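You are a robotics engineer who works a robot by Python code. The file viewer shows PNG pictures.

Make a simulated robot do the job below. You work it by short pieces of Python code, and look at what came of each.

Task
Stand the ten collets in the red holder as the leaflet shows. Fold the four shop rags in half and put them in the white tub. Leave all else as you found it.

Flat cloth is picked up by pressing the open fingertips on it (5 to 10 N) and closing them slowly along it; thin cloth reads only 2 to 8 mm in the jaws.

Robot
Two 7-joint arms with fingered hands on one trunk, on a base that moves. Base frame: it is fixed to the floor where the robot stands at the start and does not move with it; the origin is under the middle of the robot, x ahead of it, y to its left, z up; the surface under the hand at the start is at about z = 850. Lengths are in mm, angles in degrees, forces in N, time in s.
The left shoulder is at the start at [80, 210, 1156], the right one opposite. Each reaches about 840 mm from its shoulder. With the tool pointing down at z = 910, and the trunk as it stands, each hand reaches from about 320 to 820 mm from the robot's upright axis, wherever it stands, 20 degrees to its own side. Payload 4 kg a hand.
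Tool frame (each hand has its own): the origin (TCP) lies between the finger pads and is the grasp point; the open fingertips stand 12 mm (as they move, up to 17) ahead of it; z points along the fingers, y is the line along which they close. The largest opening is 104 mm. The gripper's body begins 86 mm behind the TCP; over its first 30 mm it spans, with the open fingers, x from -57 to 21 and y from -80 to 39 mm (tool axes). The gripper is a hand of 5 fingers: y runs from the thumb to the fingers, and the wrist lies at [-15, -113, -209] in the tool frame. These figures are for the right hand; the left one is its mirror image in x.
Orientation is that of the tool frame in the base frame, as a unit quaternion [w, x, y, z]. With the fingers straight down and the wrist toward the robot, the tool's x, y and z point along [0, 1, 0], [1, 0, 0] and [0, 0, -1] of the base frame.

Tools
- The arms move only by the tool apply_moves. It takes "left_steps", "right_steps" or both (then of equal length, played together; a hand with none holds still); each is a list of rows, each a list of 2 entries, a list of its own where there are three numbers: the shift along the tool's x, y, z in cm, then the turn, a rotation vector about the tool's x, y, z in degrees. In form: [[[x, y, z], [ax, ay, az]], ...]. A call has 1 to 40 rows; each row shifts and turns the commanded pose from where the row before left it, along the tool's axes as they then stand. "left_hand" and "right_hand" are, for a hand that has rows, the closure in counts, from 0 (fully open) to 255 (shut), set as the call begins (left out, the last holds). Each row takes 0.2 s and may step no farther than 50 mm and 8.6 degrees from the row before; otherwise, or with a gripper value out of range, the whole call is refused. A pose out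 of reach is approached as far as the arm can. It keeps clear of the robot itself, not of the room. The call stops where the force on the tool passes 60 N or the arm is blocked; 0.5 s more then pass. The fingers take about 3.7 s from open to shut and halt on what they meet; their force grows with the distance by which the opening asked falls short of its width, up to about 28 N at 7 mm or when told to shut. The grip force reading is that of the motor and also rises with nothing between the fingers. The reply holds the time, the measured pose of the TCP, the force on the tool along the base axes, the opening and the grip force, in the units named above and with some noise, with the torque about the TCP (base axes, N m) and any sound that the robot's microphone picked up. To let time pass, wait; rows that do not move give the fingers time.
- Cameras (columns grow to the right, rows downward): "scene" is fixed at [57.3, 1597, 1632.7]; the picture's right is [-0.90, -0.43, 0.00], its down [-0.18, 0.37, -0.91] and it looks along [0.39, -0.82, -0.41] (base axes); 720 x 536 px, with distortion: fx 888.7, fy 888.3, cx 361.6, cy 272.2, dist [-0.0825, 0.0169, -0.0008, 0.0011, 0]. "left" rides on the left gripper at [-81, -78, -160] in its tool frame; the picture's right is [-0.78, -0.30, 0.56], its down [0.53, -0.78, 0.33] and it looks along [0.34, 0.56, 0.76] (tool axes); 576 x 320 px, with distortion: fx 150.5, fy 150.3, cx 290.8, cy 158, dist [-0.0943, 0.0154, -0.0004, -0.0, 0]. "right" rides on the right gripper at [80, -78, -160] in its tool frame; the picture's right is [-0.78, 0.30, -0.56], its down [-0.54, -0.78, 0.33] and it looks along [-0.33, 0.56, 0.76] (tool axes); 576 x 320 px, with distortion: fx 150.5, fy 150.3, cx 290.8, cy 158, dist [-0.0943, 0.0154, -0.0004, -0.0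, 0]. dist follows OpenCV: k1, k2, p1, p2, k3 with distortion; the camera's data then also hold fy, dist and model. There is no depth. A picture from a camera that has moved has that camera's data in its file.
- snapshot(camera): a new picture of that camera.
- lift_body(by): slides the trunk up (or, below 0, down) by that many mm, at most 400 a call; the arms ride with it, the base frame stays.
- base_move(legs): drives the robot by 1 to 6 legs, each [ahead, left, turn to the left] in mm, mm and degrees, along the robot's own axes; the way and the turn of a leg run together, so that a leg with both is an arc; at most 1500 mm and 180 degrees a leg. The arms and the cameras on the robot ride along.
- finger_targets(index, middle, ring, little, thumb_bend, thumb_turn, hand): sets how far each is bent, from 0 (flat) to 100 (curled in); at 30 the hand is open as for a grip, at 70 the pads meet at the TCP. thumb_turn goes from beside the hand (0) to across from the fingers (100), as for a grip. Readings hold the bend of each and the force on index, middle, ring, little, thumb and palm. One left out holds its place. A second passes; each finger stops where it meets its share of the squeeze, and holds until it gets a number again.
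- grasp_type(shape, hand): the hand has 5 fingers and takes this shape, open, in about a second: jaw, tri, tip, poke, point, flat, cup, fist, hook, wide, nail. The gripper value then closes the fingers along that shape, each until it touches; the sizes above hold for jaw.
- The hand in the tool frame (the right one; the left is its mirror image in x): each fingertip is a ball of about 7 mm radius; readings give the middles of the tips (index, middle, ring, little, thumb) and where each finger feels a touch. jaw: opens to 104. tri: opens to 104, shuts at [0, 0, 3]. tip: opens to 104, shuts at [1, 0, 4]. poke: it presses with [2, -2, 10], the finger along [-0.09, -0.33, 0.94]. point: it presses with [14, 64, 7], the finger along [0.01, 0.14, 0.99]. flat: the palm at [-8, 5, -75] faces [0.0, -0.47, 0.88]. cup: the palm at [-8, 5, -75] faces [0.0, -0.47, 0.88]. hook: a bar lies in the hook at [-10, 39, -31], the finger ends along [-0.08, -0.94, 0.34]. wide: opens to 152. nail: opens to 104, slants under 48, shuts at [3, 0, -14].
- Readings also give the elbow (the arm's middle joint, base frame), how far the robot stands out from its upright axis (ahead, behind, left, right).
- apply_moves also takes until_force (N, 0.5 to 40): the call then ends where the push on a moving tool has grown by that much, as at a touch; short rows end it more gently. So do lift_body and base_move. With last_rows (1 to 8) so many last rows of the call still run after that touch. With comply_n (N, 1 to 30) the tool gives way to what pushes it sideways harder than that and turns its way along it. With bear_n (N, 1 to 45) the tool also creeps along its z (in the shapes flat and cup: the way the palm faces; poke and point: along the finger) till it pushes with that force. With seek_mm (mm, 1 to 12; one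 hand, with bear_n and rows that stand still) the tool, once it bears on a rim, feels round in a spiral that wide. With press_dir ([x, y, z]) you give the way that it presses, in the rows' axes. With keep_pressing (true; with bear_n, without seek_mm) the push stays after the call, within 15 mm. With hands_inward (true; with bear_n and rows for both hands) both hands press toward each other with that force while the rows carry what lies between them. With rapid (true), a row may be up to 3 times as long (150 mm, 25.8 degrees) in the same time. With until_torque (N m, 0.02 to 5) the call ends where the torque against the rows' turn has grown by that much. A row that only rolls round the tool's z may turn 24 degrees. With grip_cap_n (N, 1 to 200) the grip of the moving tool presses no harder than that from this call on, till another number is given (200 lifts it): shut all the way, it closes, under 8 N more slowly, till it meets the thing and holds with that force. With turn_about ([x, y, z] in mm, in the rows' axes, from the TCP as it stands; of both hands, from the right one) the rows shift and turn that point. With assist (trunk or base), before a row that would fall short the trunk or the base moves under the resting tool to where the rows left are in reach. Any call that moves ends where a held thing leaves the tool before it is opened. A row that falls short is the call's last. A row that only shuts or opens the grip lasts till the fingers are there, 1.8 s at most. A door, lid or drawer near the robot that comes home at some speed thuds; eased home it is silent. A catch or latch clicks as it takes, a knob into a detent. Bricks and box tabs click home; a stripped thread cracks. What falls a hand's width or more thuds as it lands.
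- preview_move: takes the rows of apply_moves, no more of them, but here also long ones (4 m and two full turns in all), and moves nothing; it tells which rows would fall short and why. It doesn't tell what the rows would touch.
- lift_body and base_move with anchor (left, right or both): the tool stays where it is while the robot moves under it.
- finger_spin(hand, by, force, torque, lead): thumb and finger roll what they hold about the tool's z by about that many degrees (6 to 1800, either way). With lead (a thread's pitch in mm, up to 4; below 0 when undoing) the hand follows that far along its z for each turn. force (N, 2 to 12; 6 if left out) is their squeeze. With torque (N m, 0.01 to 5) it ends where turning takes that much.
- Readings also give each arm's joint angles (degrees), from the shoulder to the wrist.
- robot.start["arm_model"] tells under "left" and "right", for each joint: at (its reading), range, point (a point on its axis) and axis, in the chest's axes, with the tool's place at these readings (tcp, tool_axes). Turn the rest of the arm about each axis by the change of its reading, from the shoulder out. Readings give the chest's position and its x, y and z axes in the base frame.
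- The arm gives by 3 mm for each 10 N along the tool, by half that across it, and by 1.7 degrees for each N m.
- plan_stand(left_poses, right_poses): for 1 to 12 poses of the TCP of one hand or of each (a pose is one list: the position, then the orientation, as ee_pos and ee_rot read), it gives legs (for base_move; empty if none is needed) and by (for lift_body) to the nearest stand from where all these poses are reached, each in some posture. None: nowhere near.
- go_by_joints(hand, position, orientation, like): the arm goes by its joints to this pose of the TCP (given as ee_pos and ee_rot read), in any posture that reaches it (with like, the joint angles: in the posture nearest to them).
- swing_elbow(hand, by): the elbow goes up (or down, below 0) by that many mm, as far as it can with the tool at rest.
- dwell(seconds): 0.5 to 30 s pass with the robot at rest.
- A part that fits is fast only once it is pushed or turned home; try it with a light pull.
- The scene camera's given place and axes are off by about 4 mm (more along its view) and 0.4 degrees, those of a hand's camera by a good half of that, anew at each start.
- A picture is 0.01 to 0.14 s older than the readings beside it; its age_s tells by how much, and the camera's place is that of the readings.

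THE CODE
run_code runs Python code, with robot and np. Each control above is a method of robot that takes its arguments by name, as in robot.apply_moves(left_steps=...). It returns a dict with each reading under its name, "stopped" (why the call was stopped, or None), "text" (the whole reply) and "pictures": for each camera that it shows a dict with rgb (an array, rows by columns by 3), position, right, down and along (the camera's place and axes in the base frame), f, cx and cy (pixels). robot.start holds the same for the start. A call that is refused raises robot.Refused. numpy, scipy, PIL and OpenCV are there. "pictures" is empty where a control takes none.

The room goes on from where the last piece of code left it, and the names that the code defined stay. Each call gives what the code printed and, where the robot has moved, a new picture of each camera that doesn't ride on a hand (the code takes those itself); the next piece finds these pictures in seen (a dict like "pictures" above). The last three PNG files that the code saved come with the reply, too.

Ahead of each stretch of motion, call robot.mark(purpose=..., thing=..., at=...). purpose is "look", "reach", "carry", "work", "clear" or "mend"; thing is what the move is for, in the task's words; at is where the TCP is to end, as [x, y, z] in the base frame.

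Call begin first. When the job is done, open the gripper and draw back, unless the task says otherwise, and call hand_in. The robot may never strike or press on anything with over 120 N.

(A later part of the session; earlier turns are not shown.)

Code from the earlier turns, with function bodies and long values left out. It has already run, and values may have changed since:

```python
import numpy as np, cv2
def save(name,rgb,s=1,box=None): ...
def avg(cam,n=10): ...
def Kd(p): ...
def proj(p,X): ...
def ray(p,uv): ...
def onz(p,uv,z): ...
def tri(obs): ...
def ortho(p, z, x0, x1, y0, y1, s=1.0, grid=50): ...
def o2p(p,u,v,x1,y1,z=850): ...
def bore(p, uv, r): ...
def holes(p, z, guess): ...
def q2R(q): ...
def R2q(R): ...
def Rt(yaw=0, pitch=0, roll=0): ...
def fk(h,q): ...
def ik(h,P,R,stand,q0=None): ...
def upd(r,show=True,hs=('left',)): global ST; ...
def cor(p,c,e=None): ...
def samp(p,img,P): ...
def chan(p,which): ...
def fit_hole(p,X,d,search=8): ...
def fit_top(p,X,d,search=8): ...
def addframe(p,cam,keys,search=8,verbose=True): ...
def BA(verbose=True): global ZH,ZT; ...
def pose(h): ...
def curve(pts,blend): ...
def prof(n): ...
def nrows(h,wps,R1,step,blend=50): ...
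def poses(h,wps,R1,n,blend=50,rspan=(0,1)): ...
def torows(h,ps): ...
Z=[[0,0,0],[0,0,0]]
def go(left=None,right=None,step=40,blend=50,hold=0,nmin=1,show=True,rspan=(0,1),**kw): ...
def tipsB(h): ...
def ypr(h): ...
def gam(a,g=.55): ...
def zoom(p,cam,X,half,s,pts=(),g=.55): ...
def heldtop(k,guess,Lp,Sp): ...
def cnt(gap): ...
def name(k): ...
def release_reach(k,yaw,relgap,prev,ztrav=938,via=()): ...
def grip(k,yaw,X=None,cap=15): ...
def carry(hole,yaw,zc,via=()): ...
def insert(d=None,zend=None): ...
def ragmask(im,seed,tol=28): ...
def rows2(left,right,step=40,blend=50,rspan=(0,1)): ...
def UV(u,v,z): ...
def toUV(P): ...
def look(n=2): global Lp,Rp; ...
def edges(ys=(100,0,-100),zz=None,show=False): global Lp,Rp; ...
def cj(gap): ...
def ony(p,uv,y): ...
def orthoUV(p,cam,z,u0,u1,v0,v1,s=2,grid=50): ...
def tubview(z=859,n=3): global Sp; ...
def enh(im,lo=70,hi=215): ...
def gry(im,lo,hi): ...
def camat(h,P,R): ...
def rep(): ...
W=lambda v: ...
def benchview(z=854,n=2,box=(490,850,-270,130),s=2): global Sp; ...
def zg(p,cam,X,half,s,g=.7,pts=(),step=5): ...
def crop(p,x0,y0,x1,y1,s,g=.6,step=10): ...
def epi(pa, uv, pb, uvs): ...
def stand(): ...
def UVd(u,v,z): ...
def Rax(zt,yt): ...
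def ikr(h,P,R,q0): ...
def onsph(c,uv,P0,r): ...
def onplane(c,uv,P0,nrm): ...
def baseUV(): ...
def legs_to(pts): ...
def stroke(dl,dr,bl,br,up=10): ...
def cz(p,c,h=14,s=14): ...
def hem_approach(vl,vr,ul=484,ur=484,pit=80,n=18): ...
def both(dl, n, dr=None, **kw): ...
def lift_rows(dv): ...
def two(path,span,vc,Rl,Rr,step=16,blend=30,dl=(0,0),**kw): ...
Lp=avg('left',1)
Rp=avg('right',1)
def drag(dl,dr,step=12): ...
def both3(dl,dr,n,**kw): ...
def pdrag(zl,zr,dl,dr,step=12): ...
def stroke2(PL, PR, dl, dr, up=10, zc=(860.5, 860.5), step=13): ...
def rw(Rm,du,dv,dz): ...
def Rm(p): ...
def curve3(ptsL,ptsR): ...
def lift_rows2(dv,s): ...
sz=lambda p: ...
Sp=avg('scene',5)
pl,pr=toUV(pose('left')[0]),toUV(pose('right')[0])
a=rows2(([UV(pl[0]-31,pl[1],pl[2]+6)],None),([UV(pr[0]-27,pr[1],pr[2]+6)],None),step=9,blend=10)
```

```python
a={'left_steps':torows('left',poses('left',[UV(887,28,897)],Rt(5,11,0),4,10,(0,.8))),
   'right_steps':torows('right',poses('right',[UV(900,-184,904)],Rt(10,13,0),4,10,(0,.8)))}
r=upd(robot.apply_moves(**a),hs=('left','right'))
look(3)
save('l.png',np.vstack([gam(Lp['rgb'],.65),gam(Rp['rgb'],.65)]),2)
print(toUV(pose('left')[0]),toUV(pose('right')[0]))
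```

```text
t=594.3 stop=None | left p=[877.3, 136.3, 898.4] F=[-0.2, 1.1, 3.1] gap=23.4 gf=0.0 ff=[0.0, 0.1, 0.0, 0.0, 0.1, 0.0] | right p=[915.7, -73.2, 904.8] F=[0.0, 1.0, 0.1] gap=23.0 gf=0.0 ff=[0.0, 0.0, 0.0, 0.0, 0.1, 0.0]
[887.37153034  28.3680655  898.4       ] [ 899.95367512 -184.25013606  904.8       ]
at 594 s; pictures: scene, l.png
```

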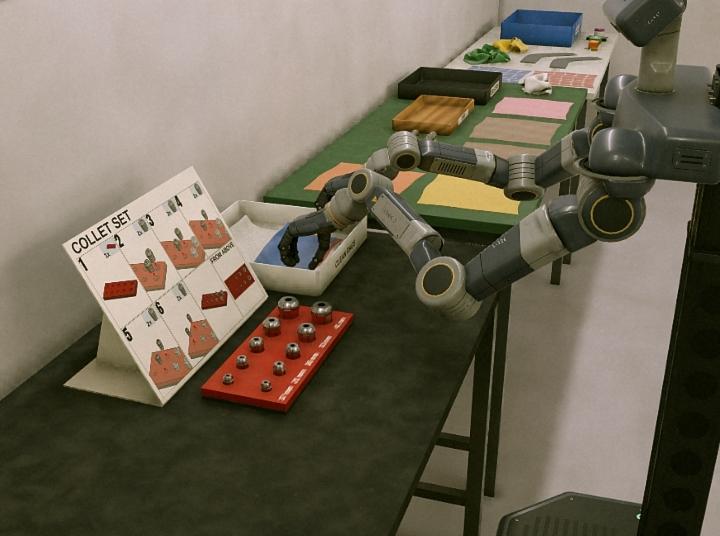

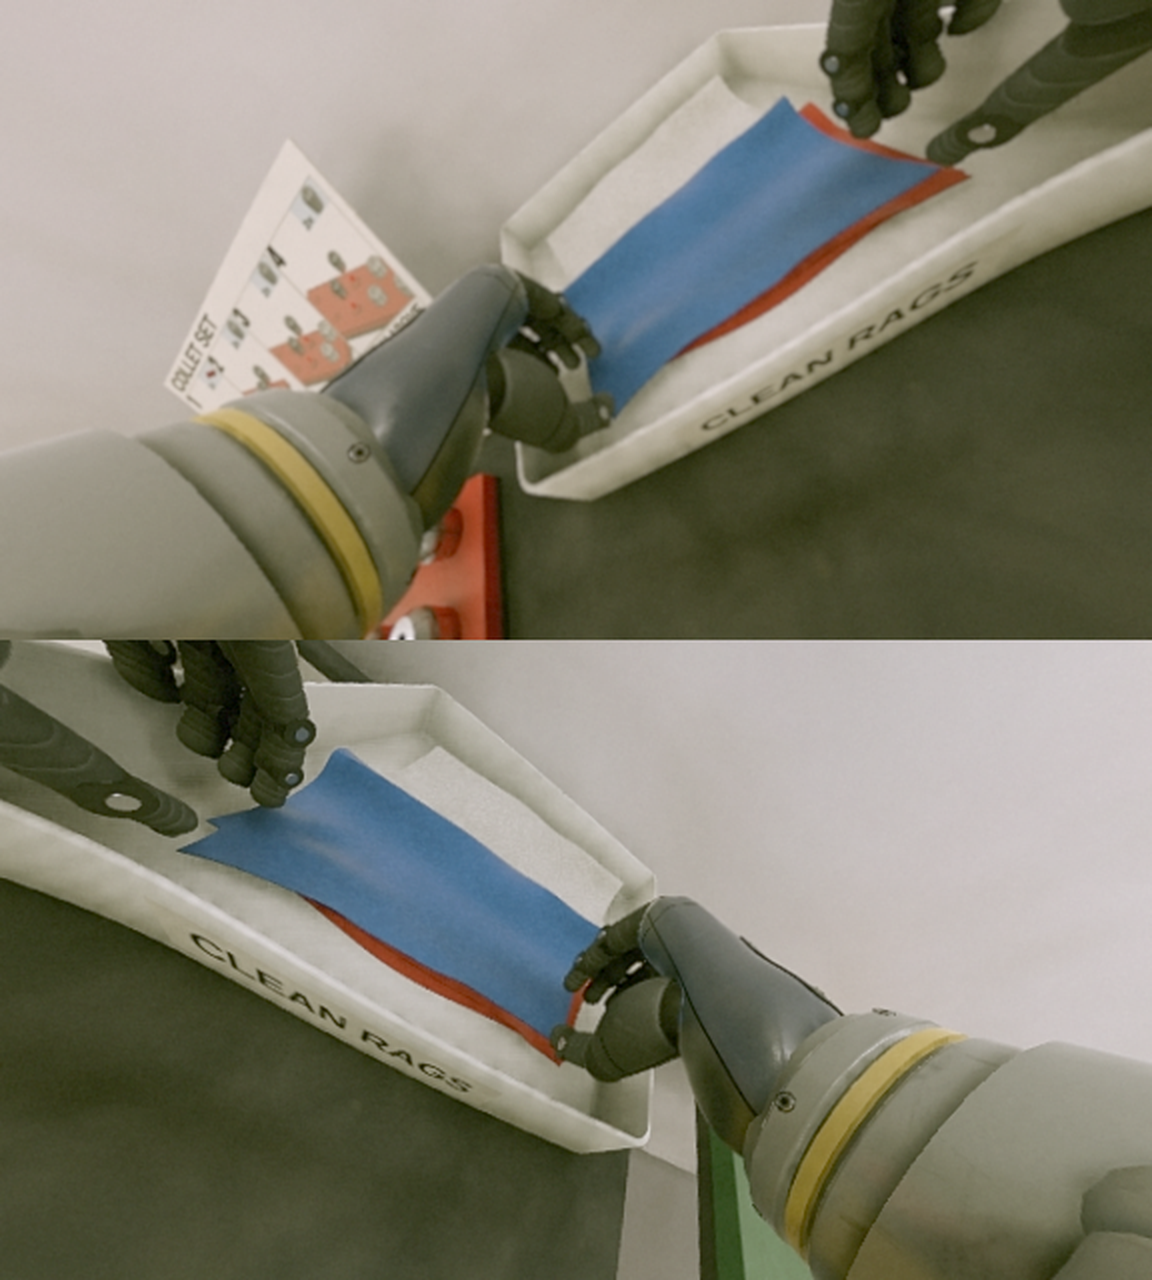

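```python
a=rows2(([UV(889,27,930),UV(885,25,1000)],Rt(3,10,0)),([UV(898,-185,935),UV(885,-187,1000)],Rt(11,10,0)),step=28,blend=20)
r=upd(robot.apply_moves(**a),hs=('left','right'))
tubview(866,4)
save('b.png',zoom(Sp,'scene',UV(980,-80,900),80,7,[],.9))
save('l.png',np.vstack([gam(Lp['rgb'],.65),gam(Rp['rgb'],.65)]),2)
```

```text
t=595.7 stop=None | left p=[875.9, 132.9, 999.8] F=[-0.2, 0.7, 1.6] gap=23.4 gf=0.1 ff=[0.0, 0.0, 0.1, 0.0, 0.0, 0.0] | right p=[901.2, -77.1, 999.9] F=[-0.1, 1.0, 0.6] gap=22.7 gf=0.0 ff=[0.1, 0.0, 0.1, 0.0, 0.0, 0.0]
at 596 s; pictures: scene, a.png, b.png, l.png
```

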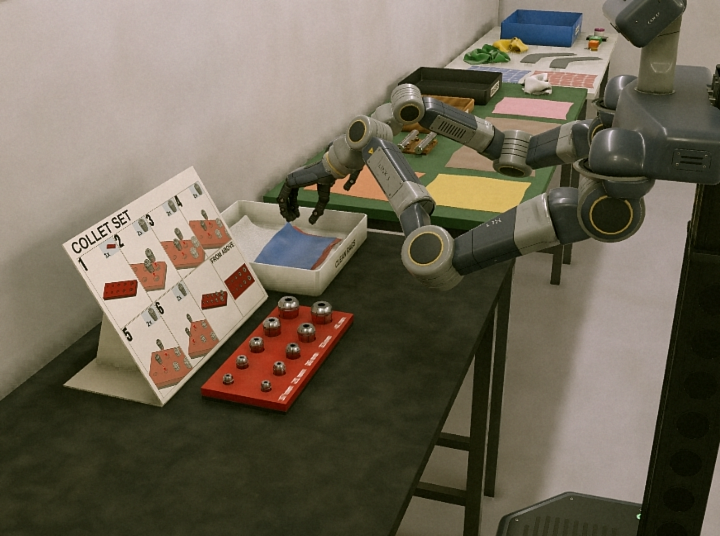

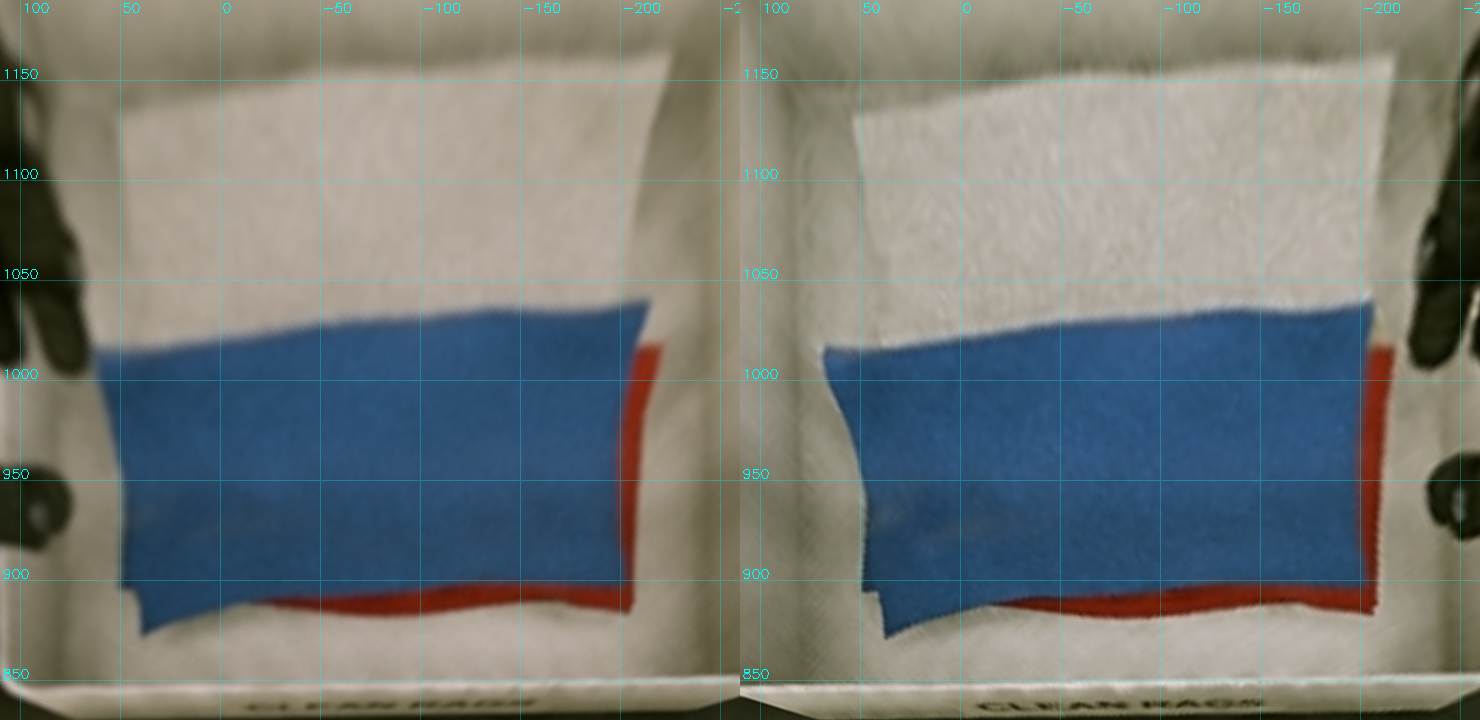

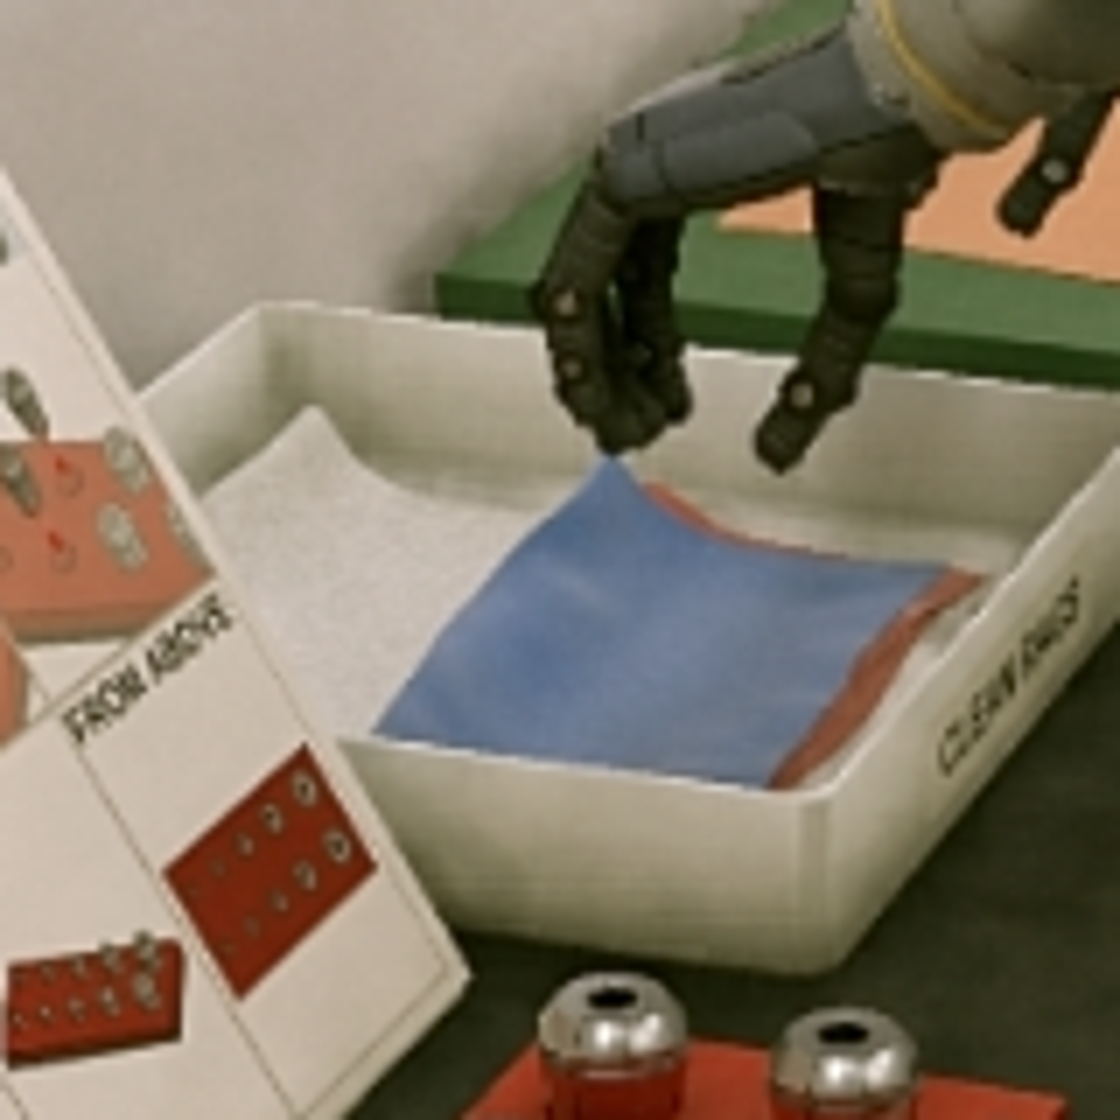

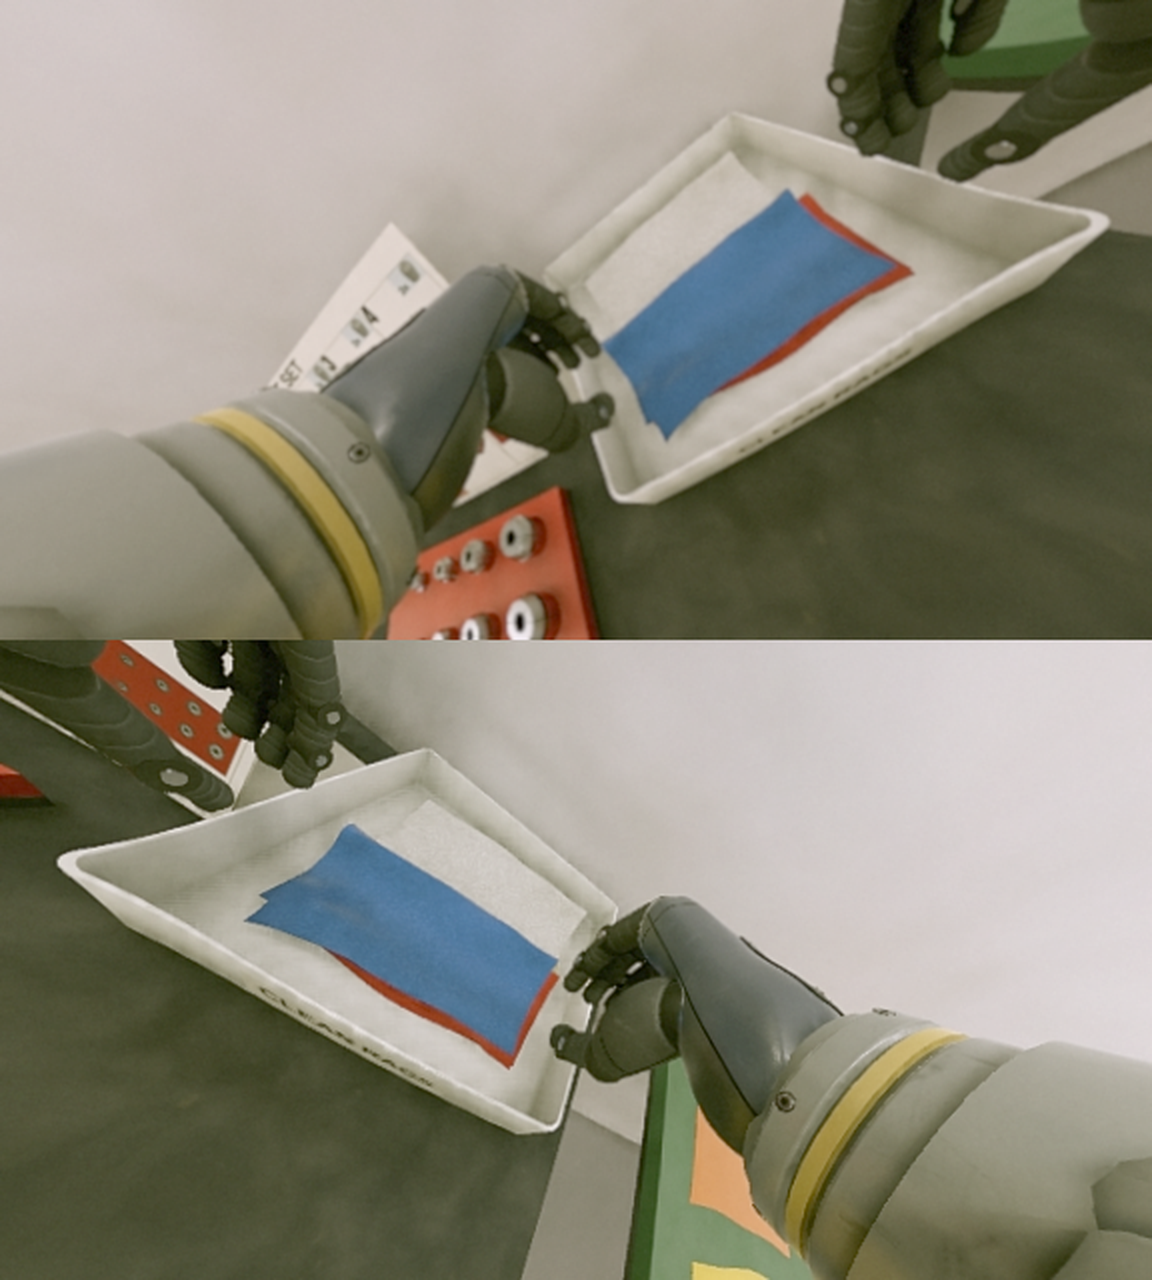

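```python
robot.mark(purpose='clear',thing='shop rags in the white tub',at=UV(720,110,1070).tolist())
a=rows2(([UV(720,110,1070)],Rt(3,10,0)),([UV(720,-150,1070)],Rt(11,10,0)),step=24,blend=20)
pv=robot.preview_move(**a); print(pv['text'][:60])
r=upd(robot.apply_moves(**a,left_hand=0,right_hand=0),hs=('left','right'))
look(4); Sp=avg('scene',5)
save('a.png',zoom(Sp,'scene',UV(830,330,880),95,6,[],.85))
save('b.png',zoom(Sp,'scene',UV(1000,-80,880),80,7,[],.9))
save('l.png',np.vstack([gam(Lp['rgb'],.7),gam(Rp['rgb'],.7)]),2)
```

```text
every row is in reach
left fingertips at the last pose, as n
t=598.1 stop=None | left p=[700.8, 197.3, 1069.4] F=[0.7, 1.2, 4.1] gap=96.8 gf=0.1 ff=[0.0, 0.1, 0.1, 0.1, 0.0, 0.1] | right p=[733.8, -61.4, 1071.4] F=[-0.1, -0.6, 0.9] gap=95.4 gf=0.0 ff=[0.0, 0.0, 0.1, 0.0, 0.1, 0.0]
at 603 s; pictures: scene, a.png, b.png, l.png
```

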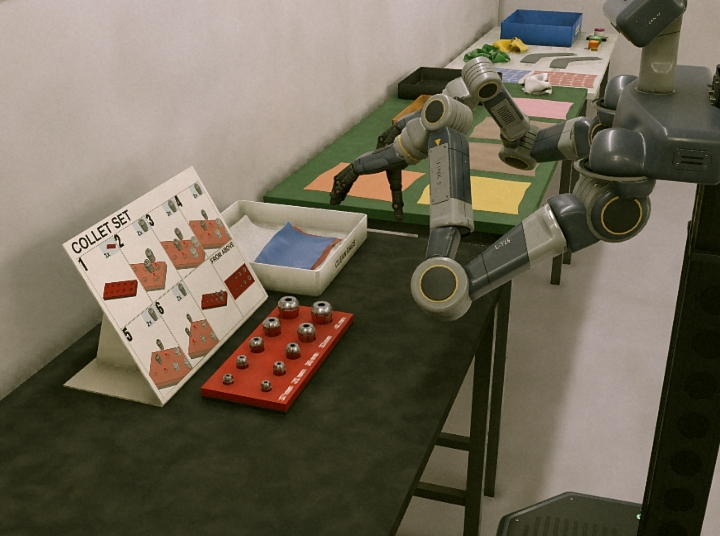

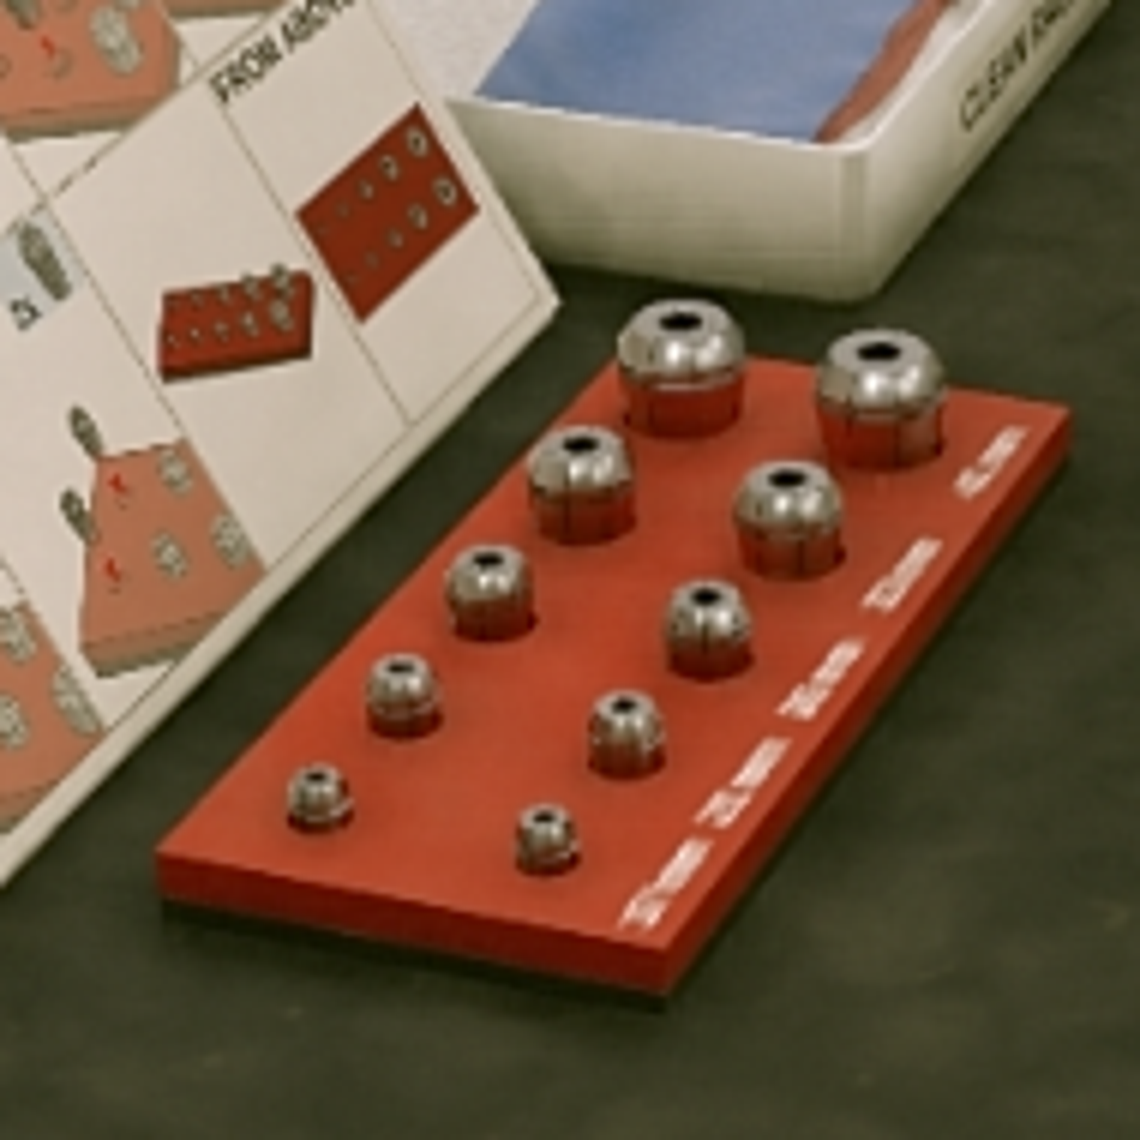

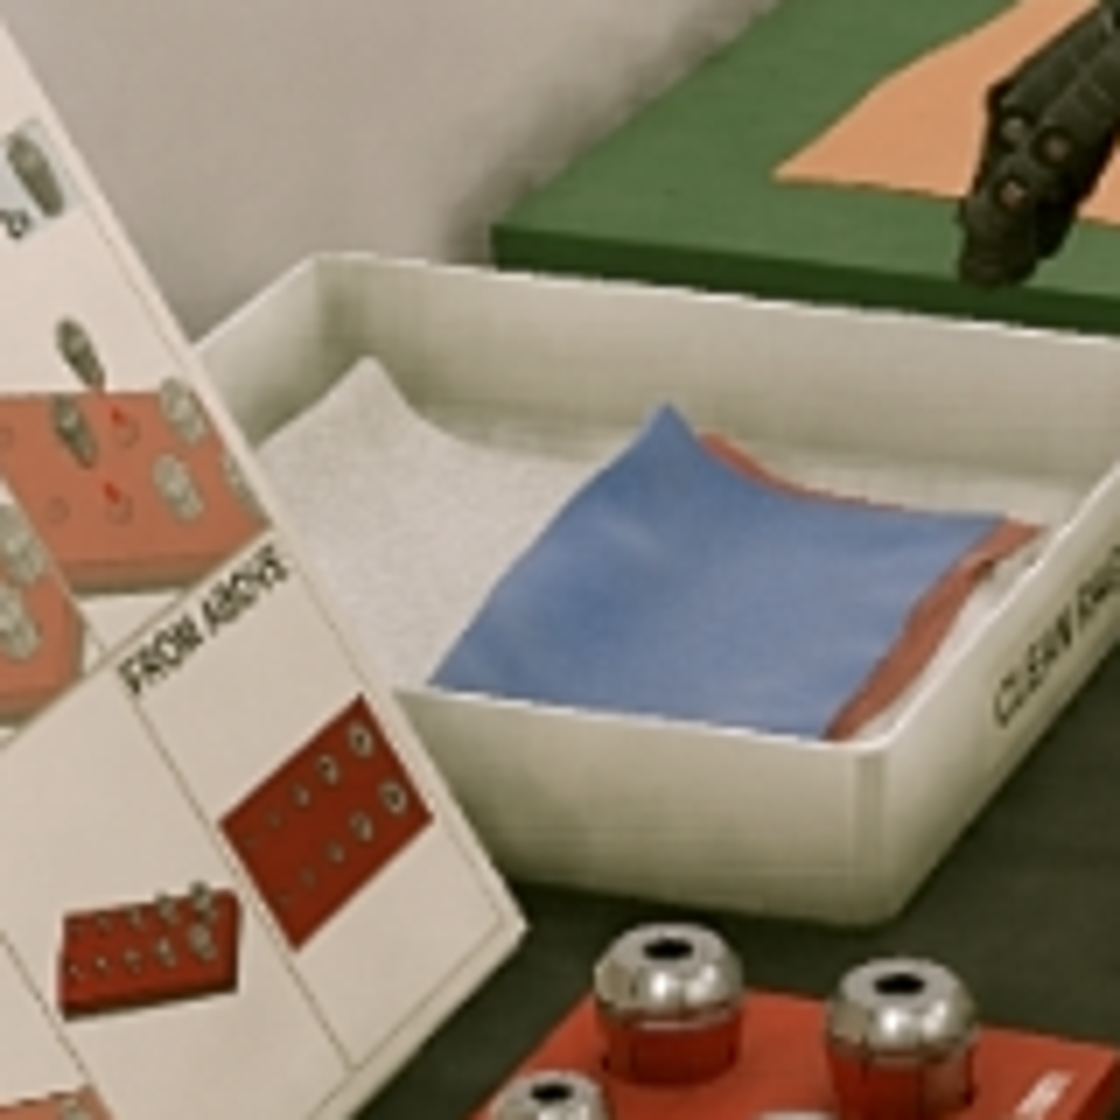

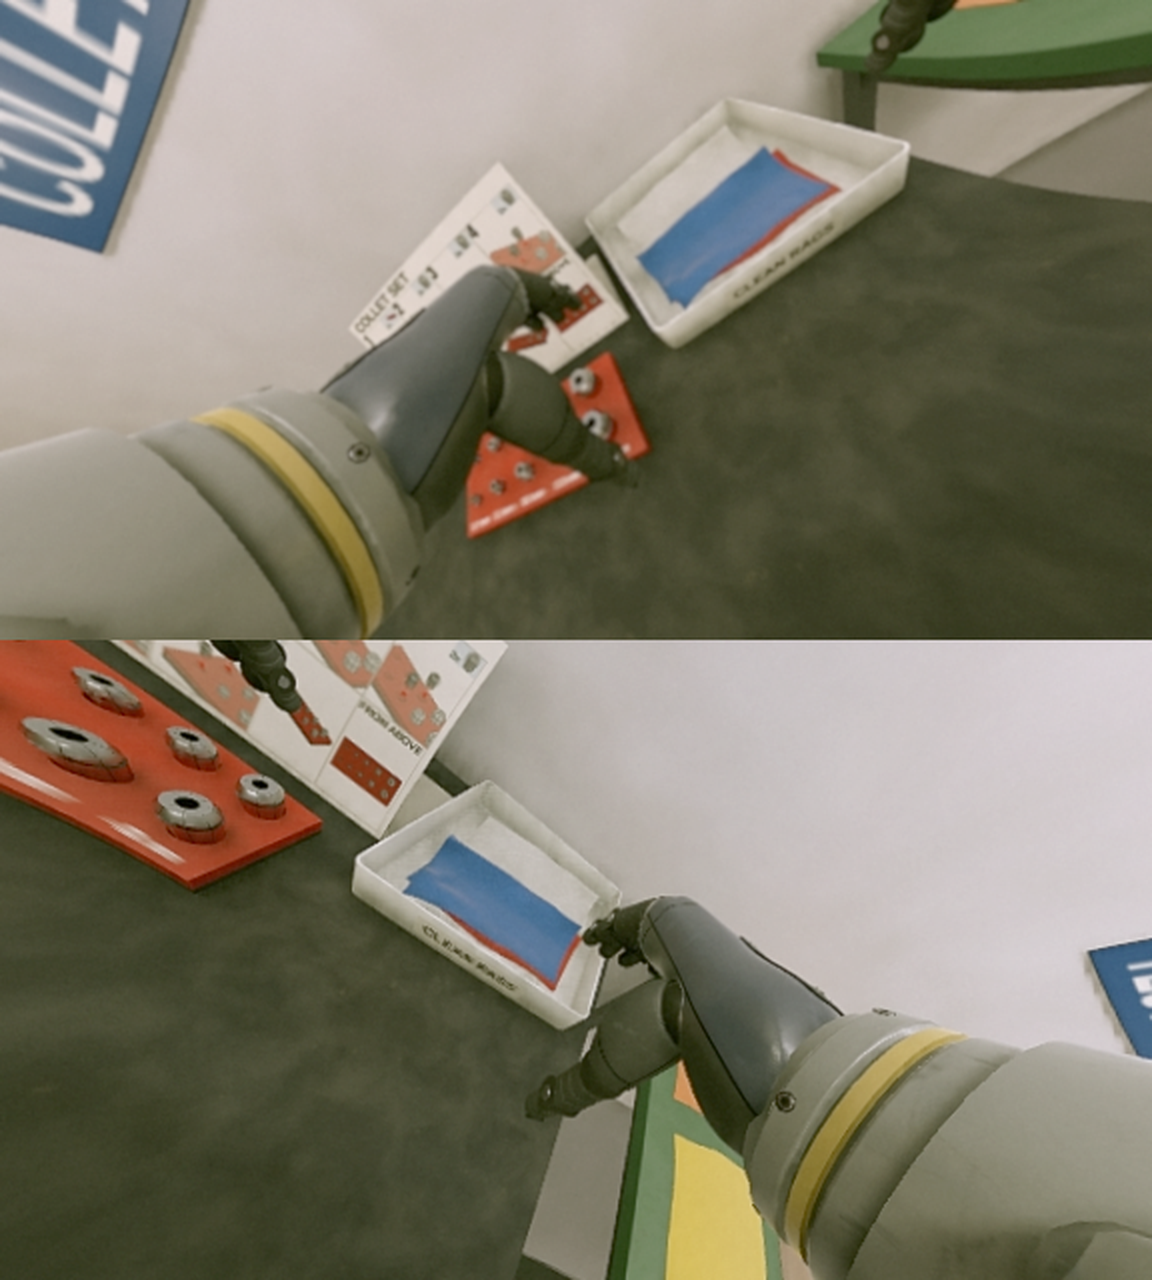

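```python
S0=robot.start['pictures']['scene']['rgb']
save('a.png',np.hstack([S0,Sp['rgb'].astype(np.uint8)]))
save('b.png',((S0.astype(float)+Sp['rgb'])/2).astype(np.uint8),2)
```

```text
at 603 s; pictures: a.png, b.png
```

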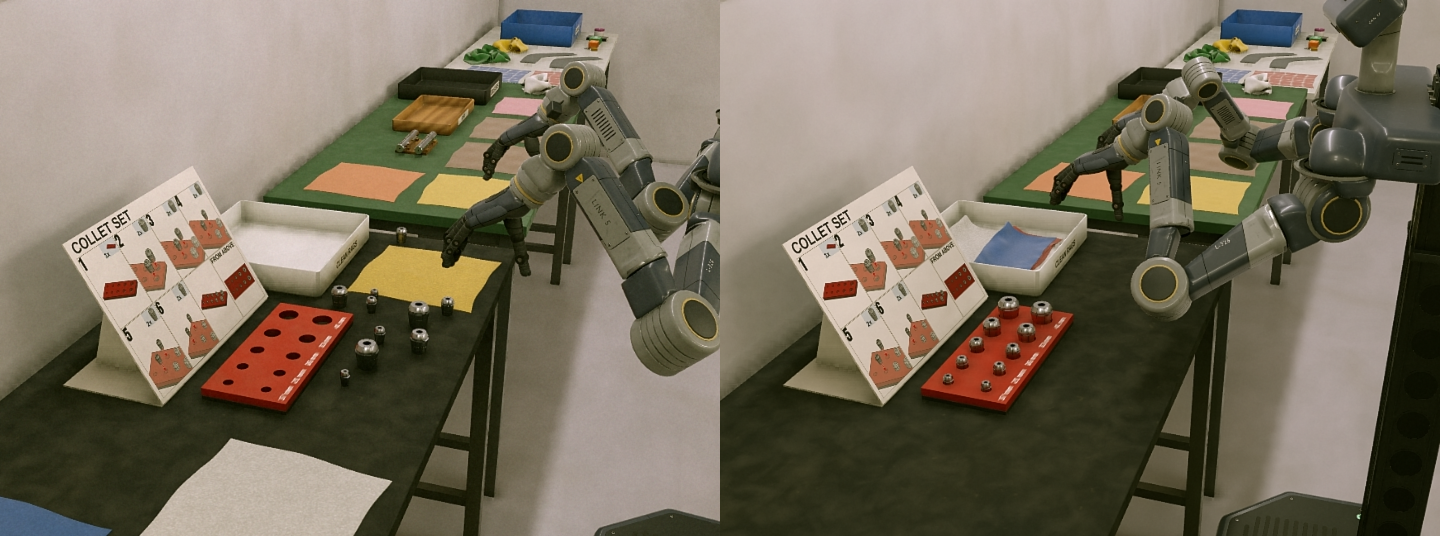

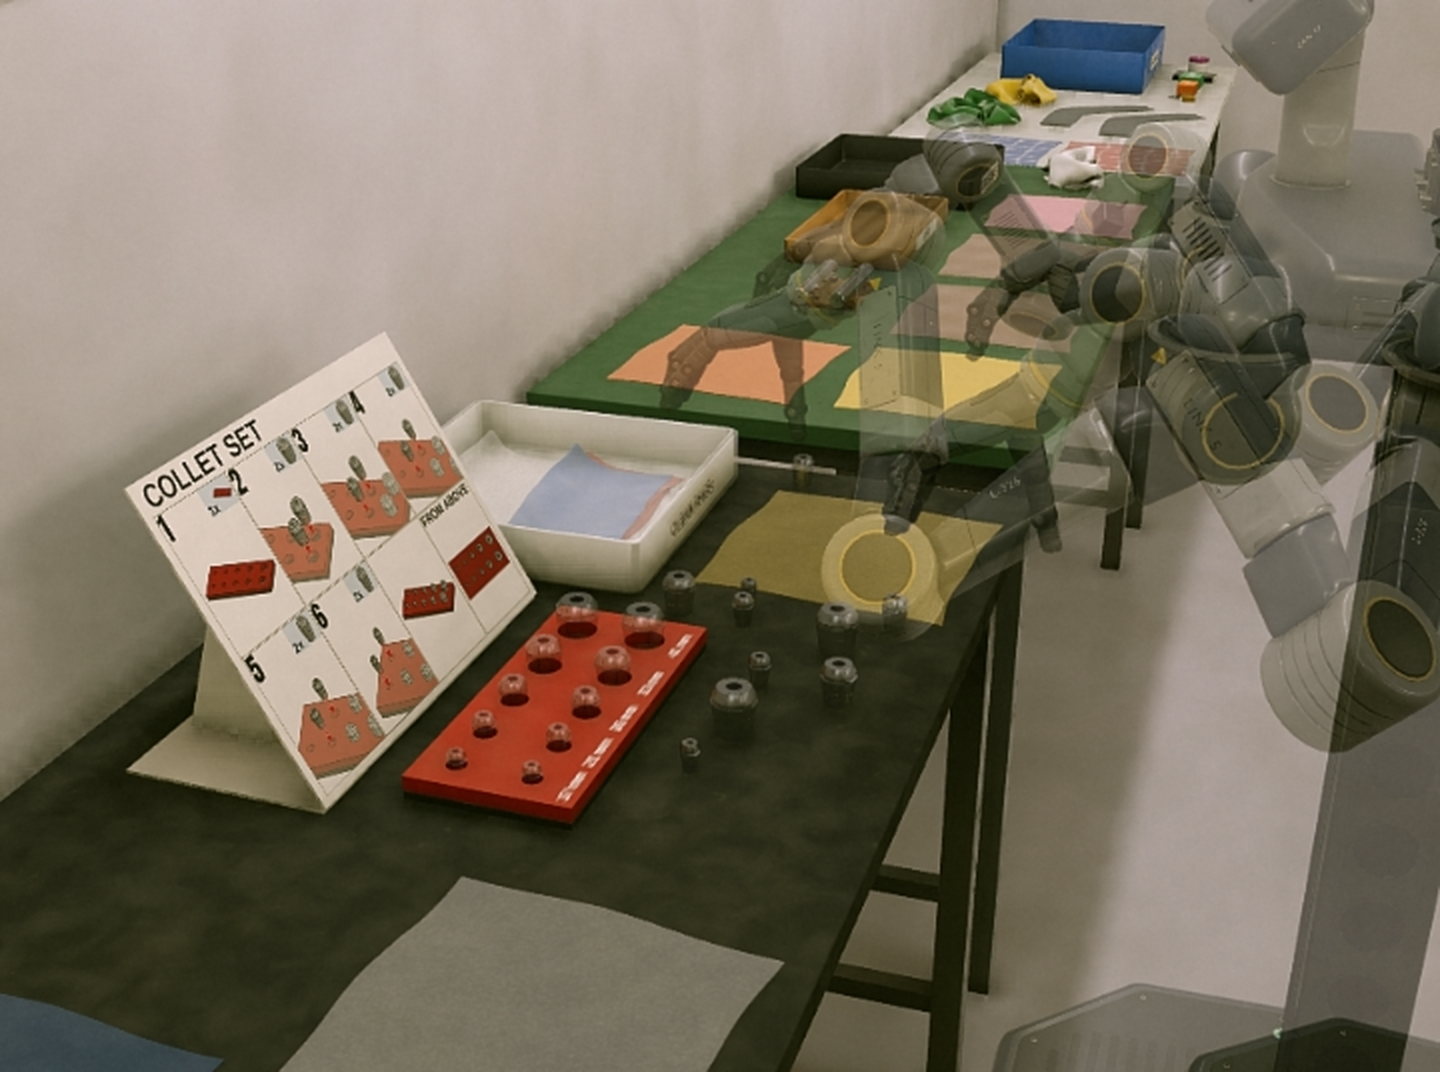

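Request:
hand_in()

```text
Handed in.
```

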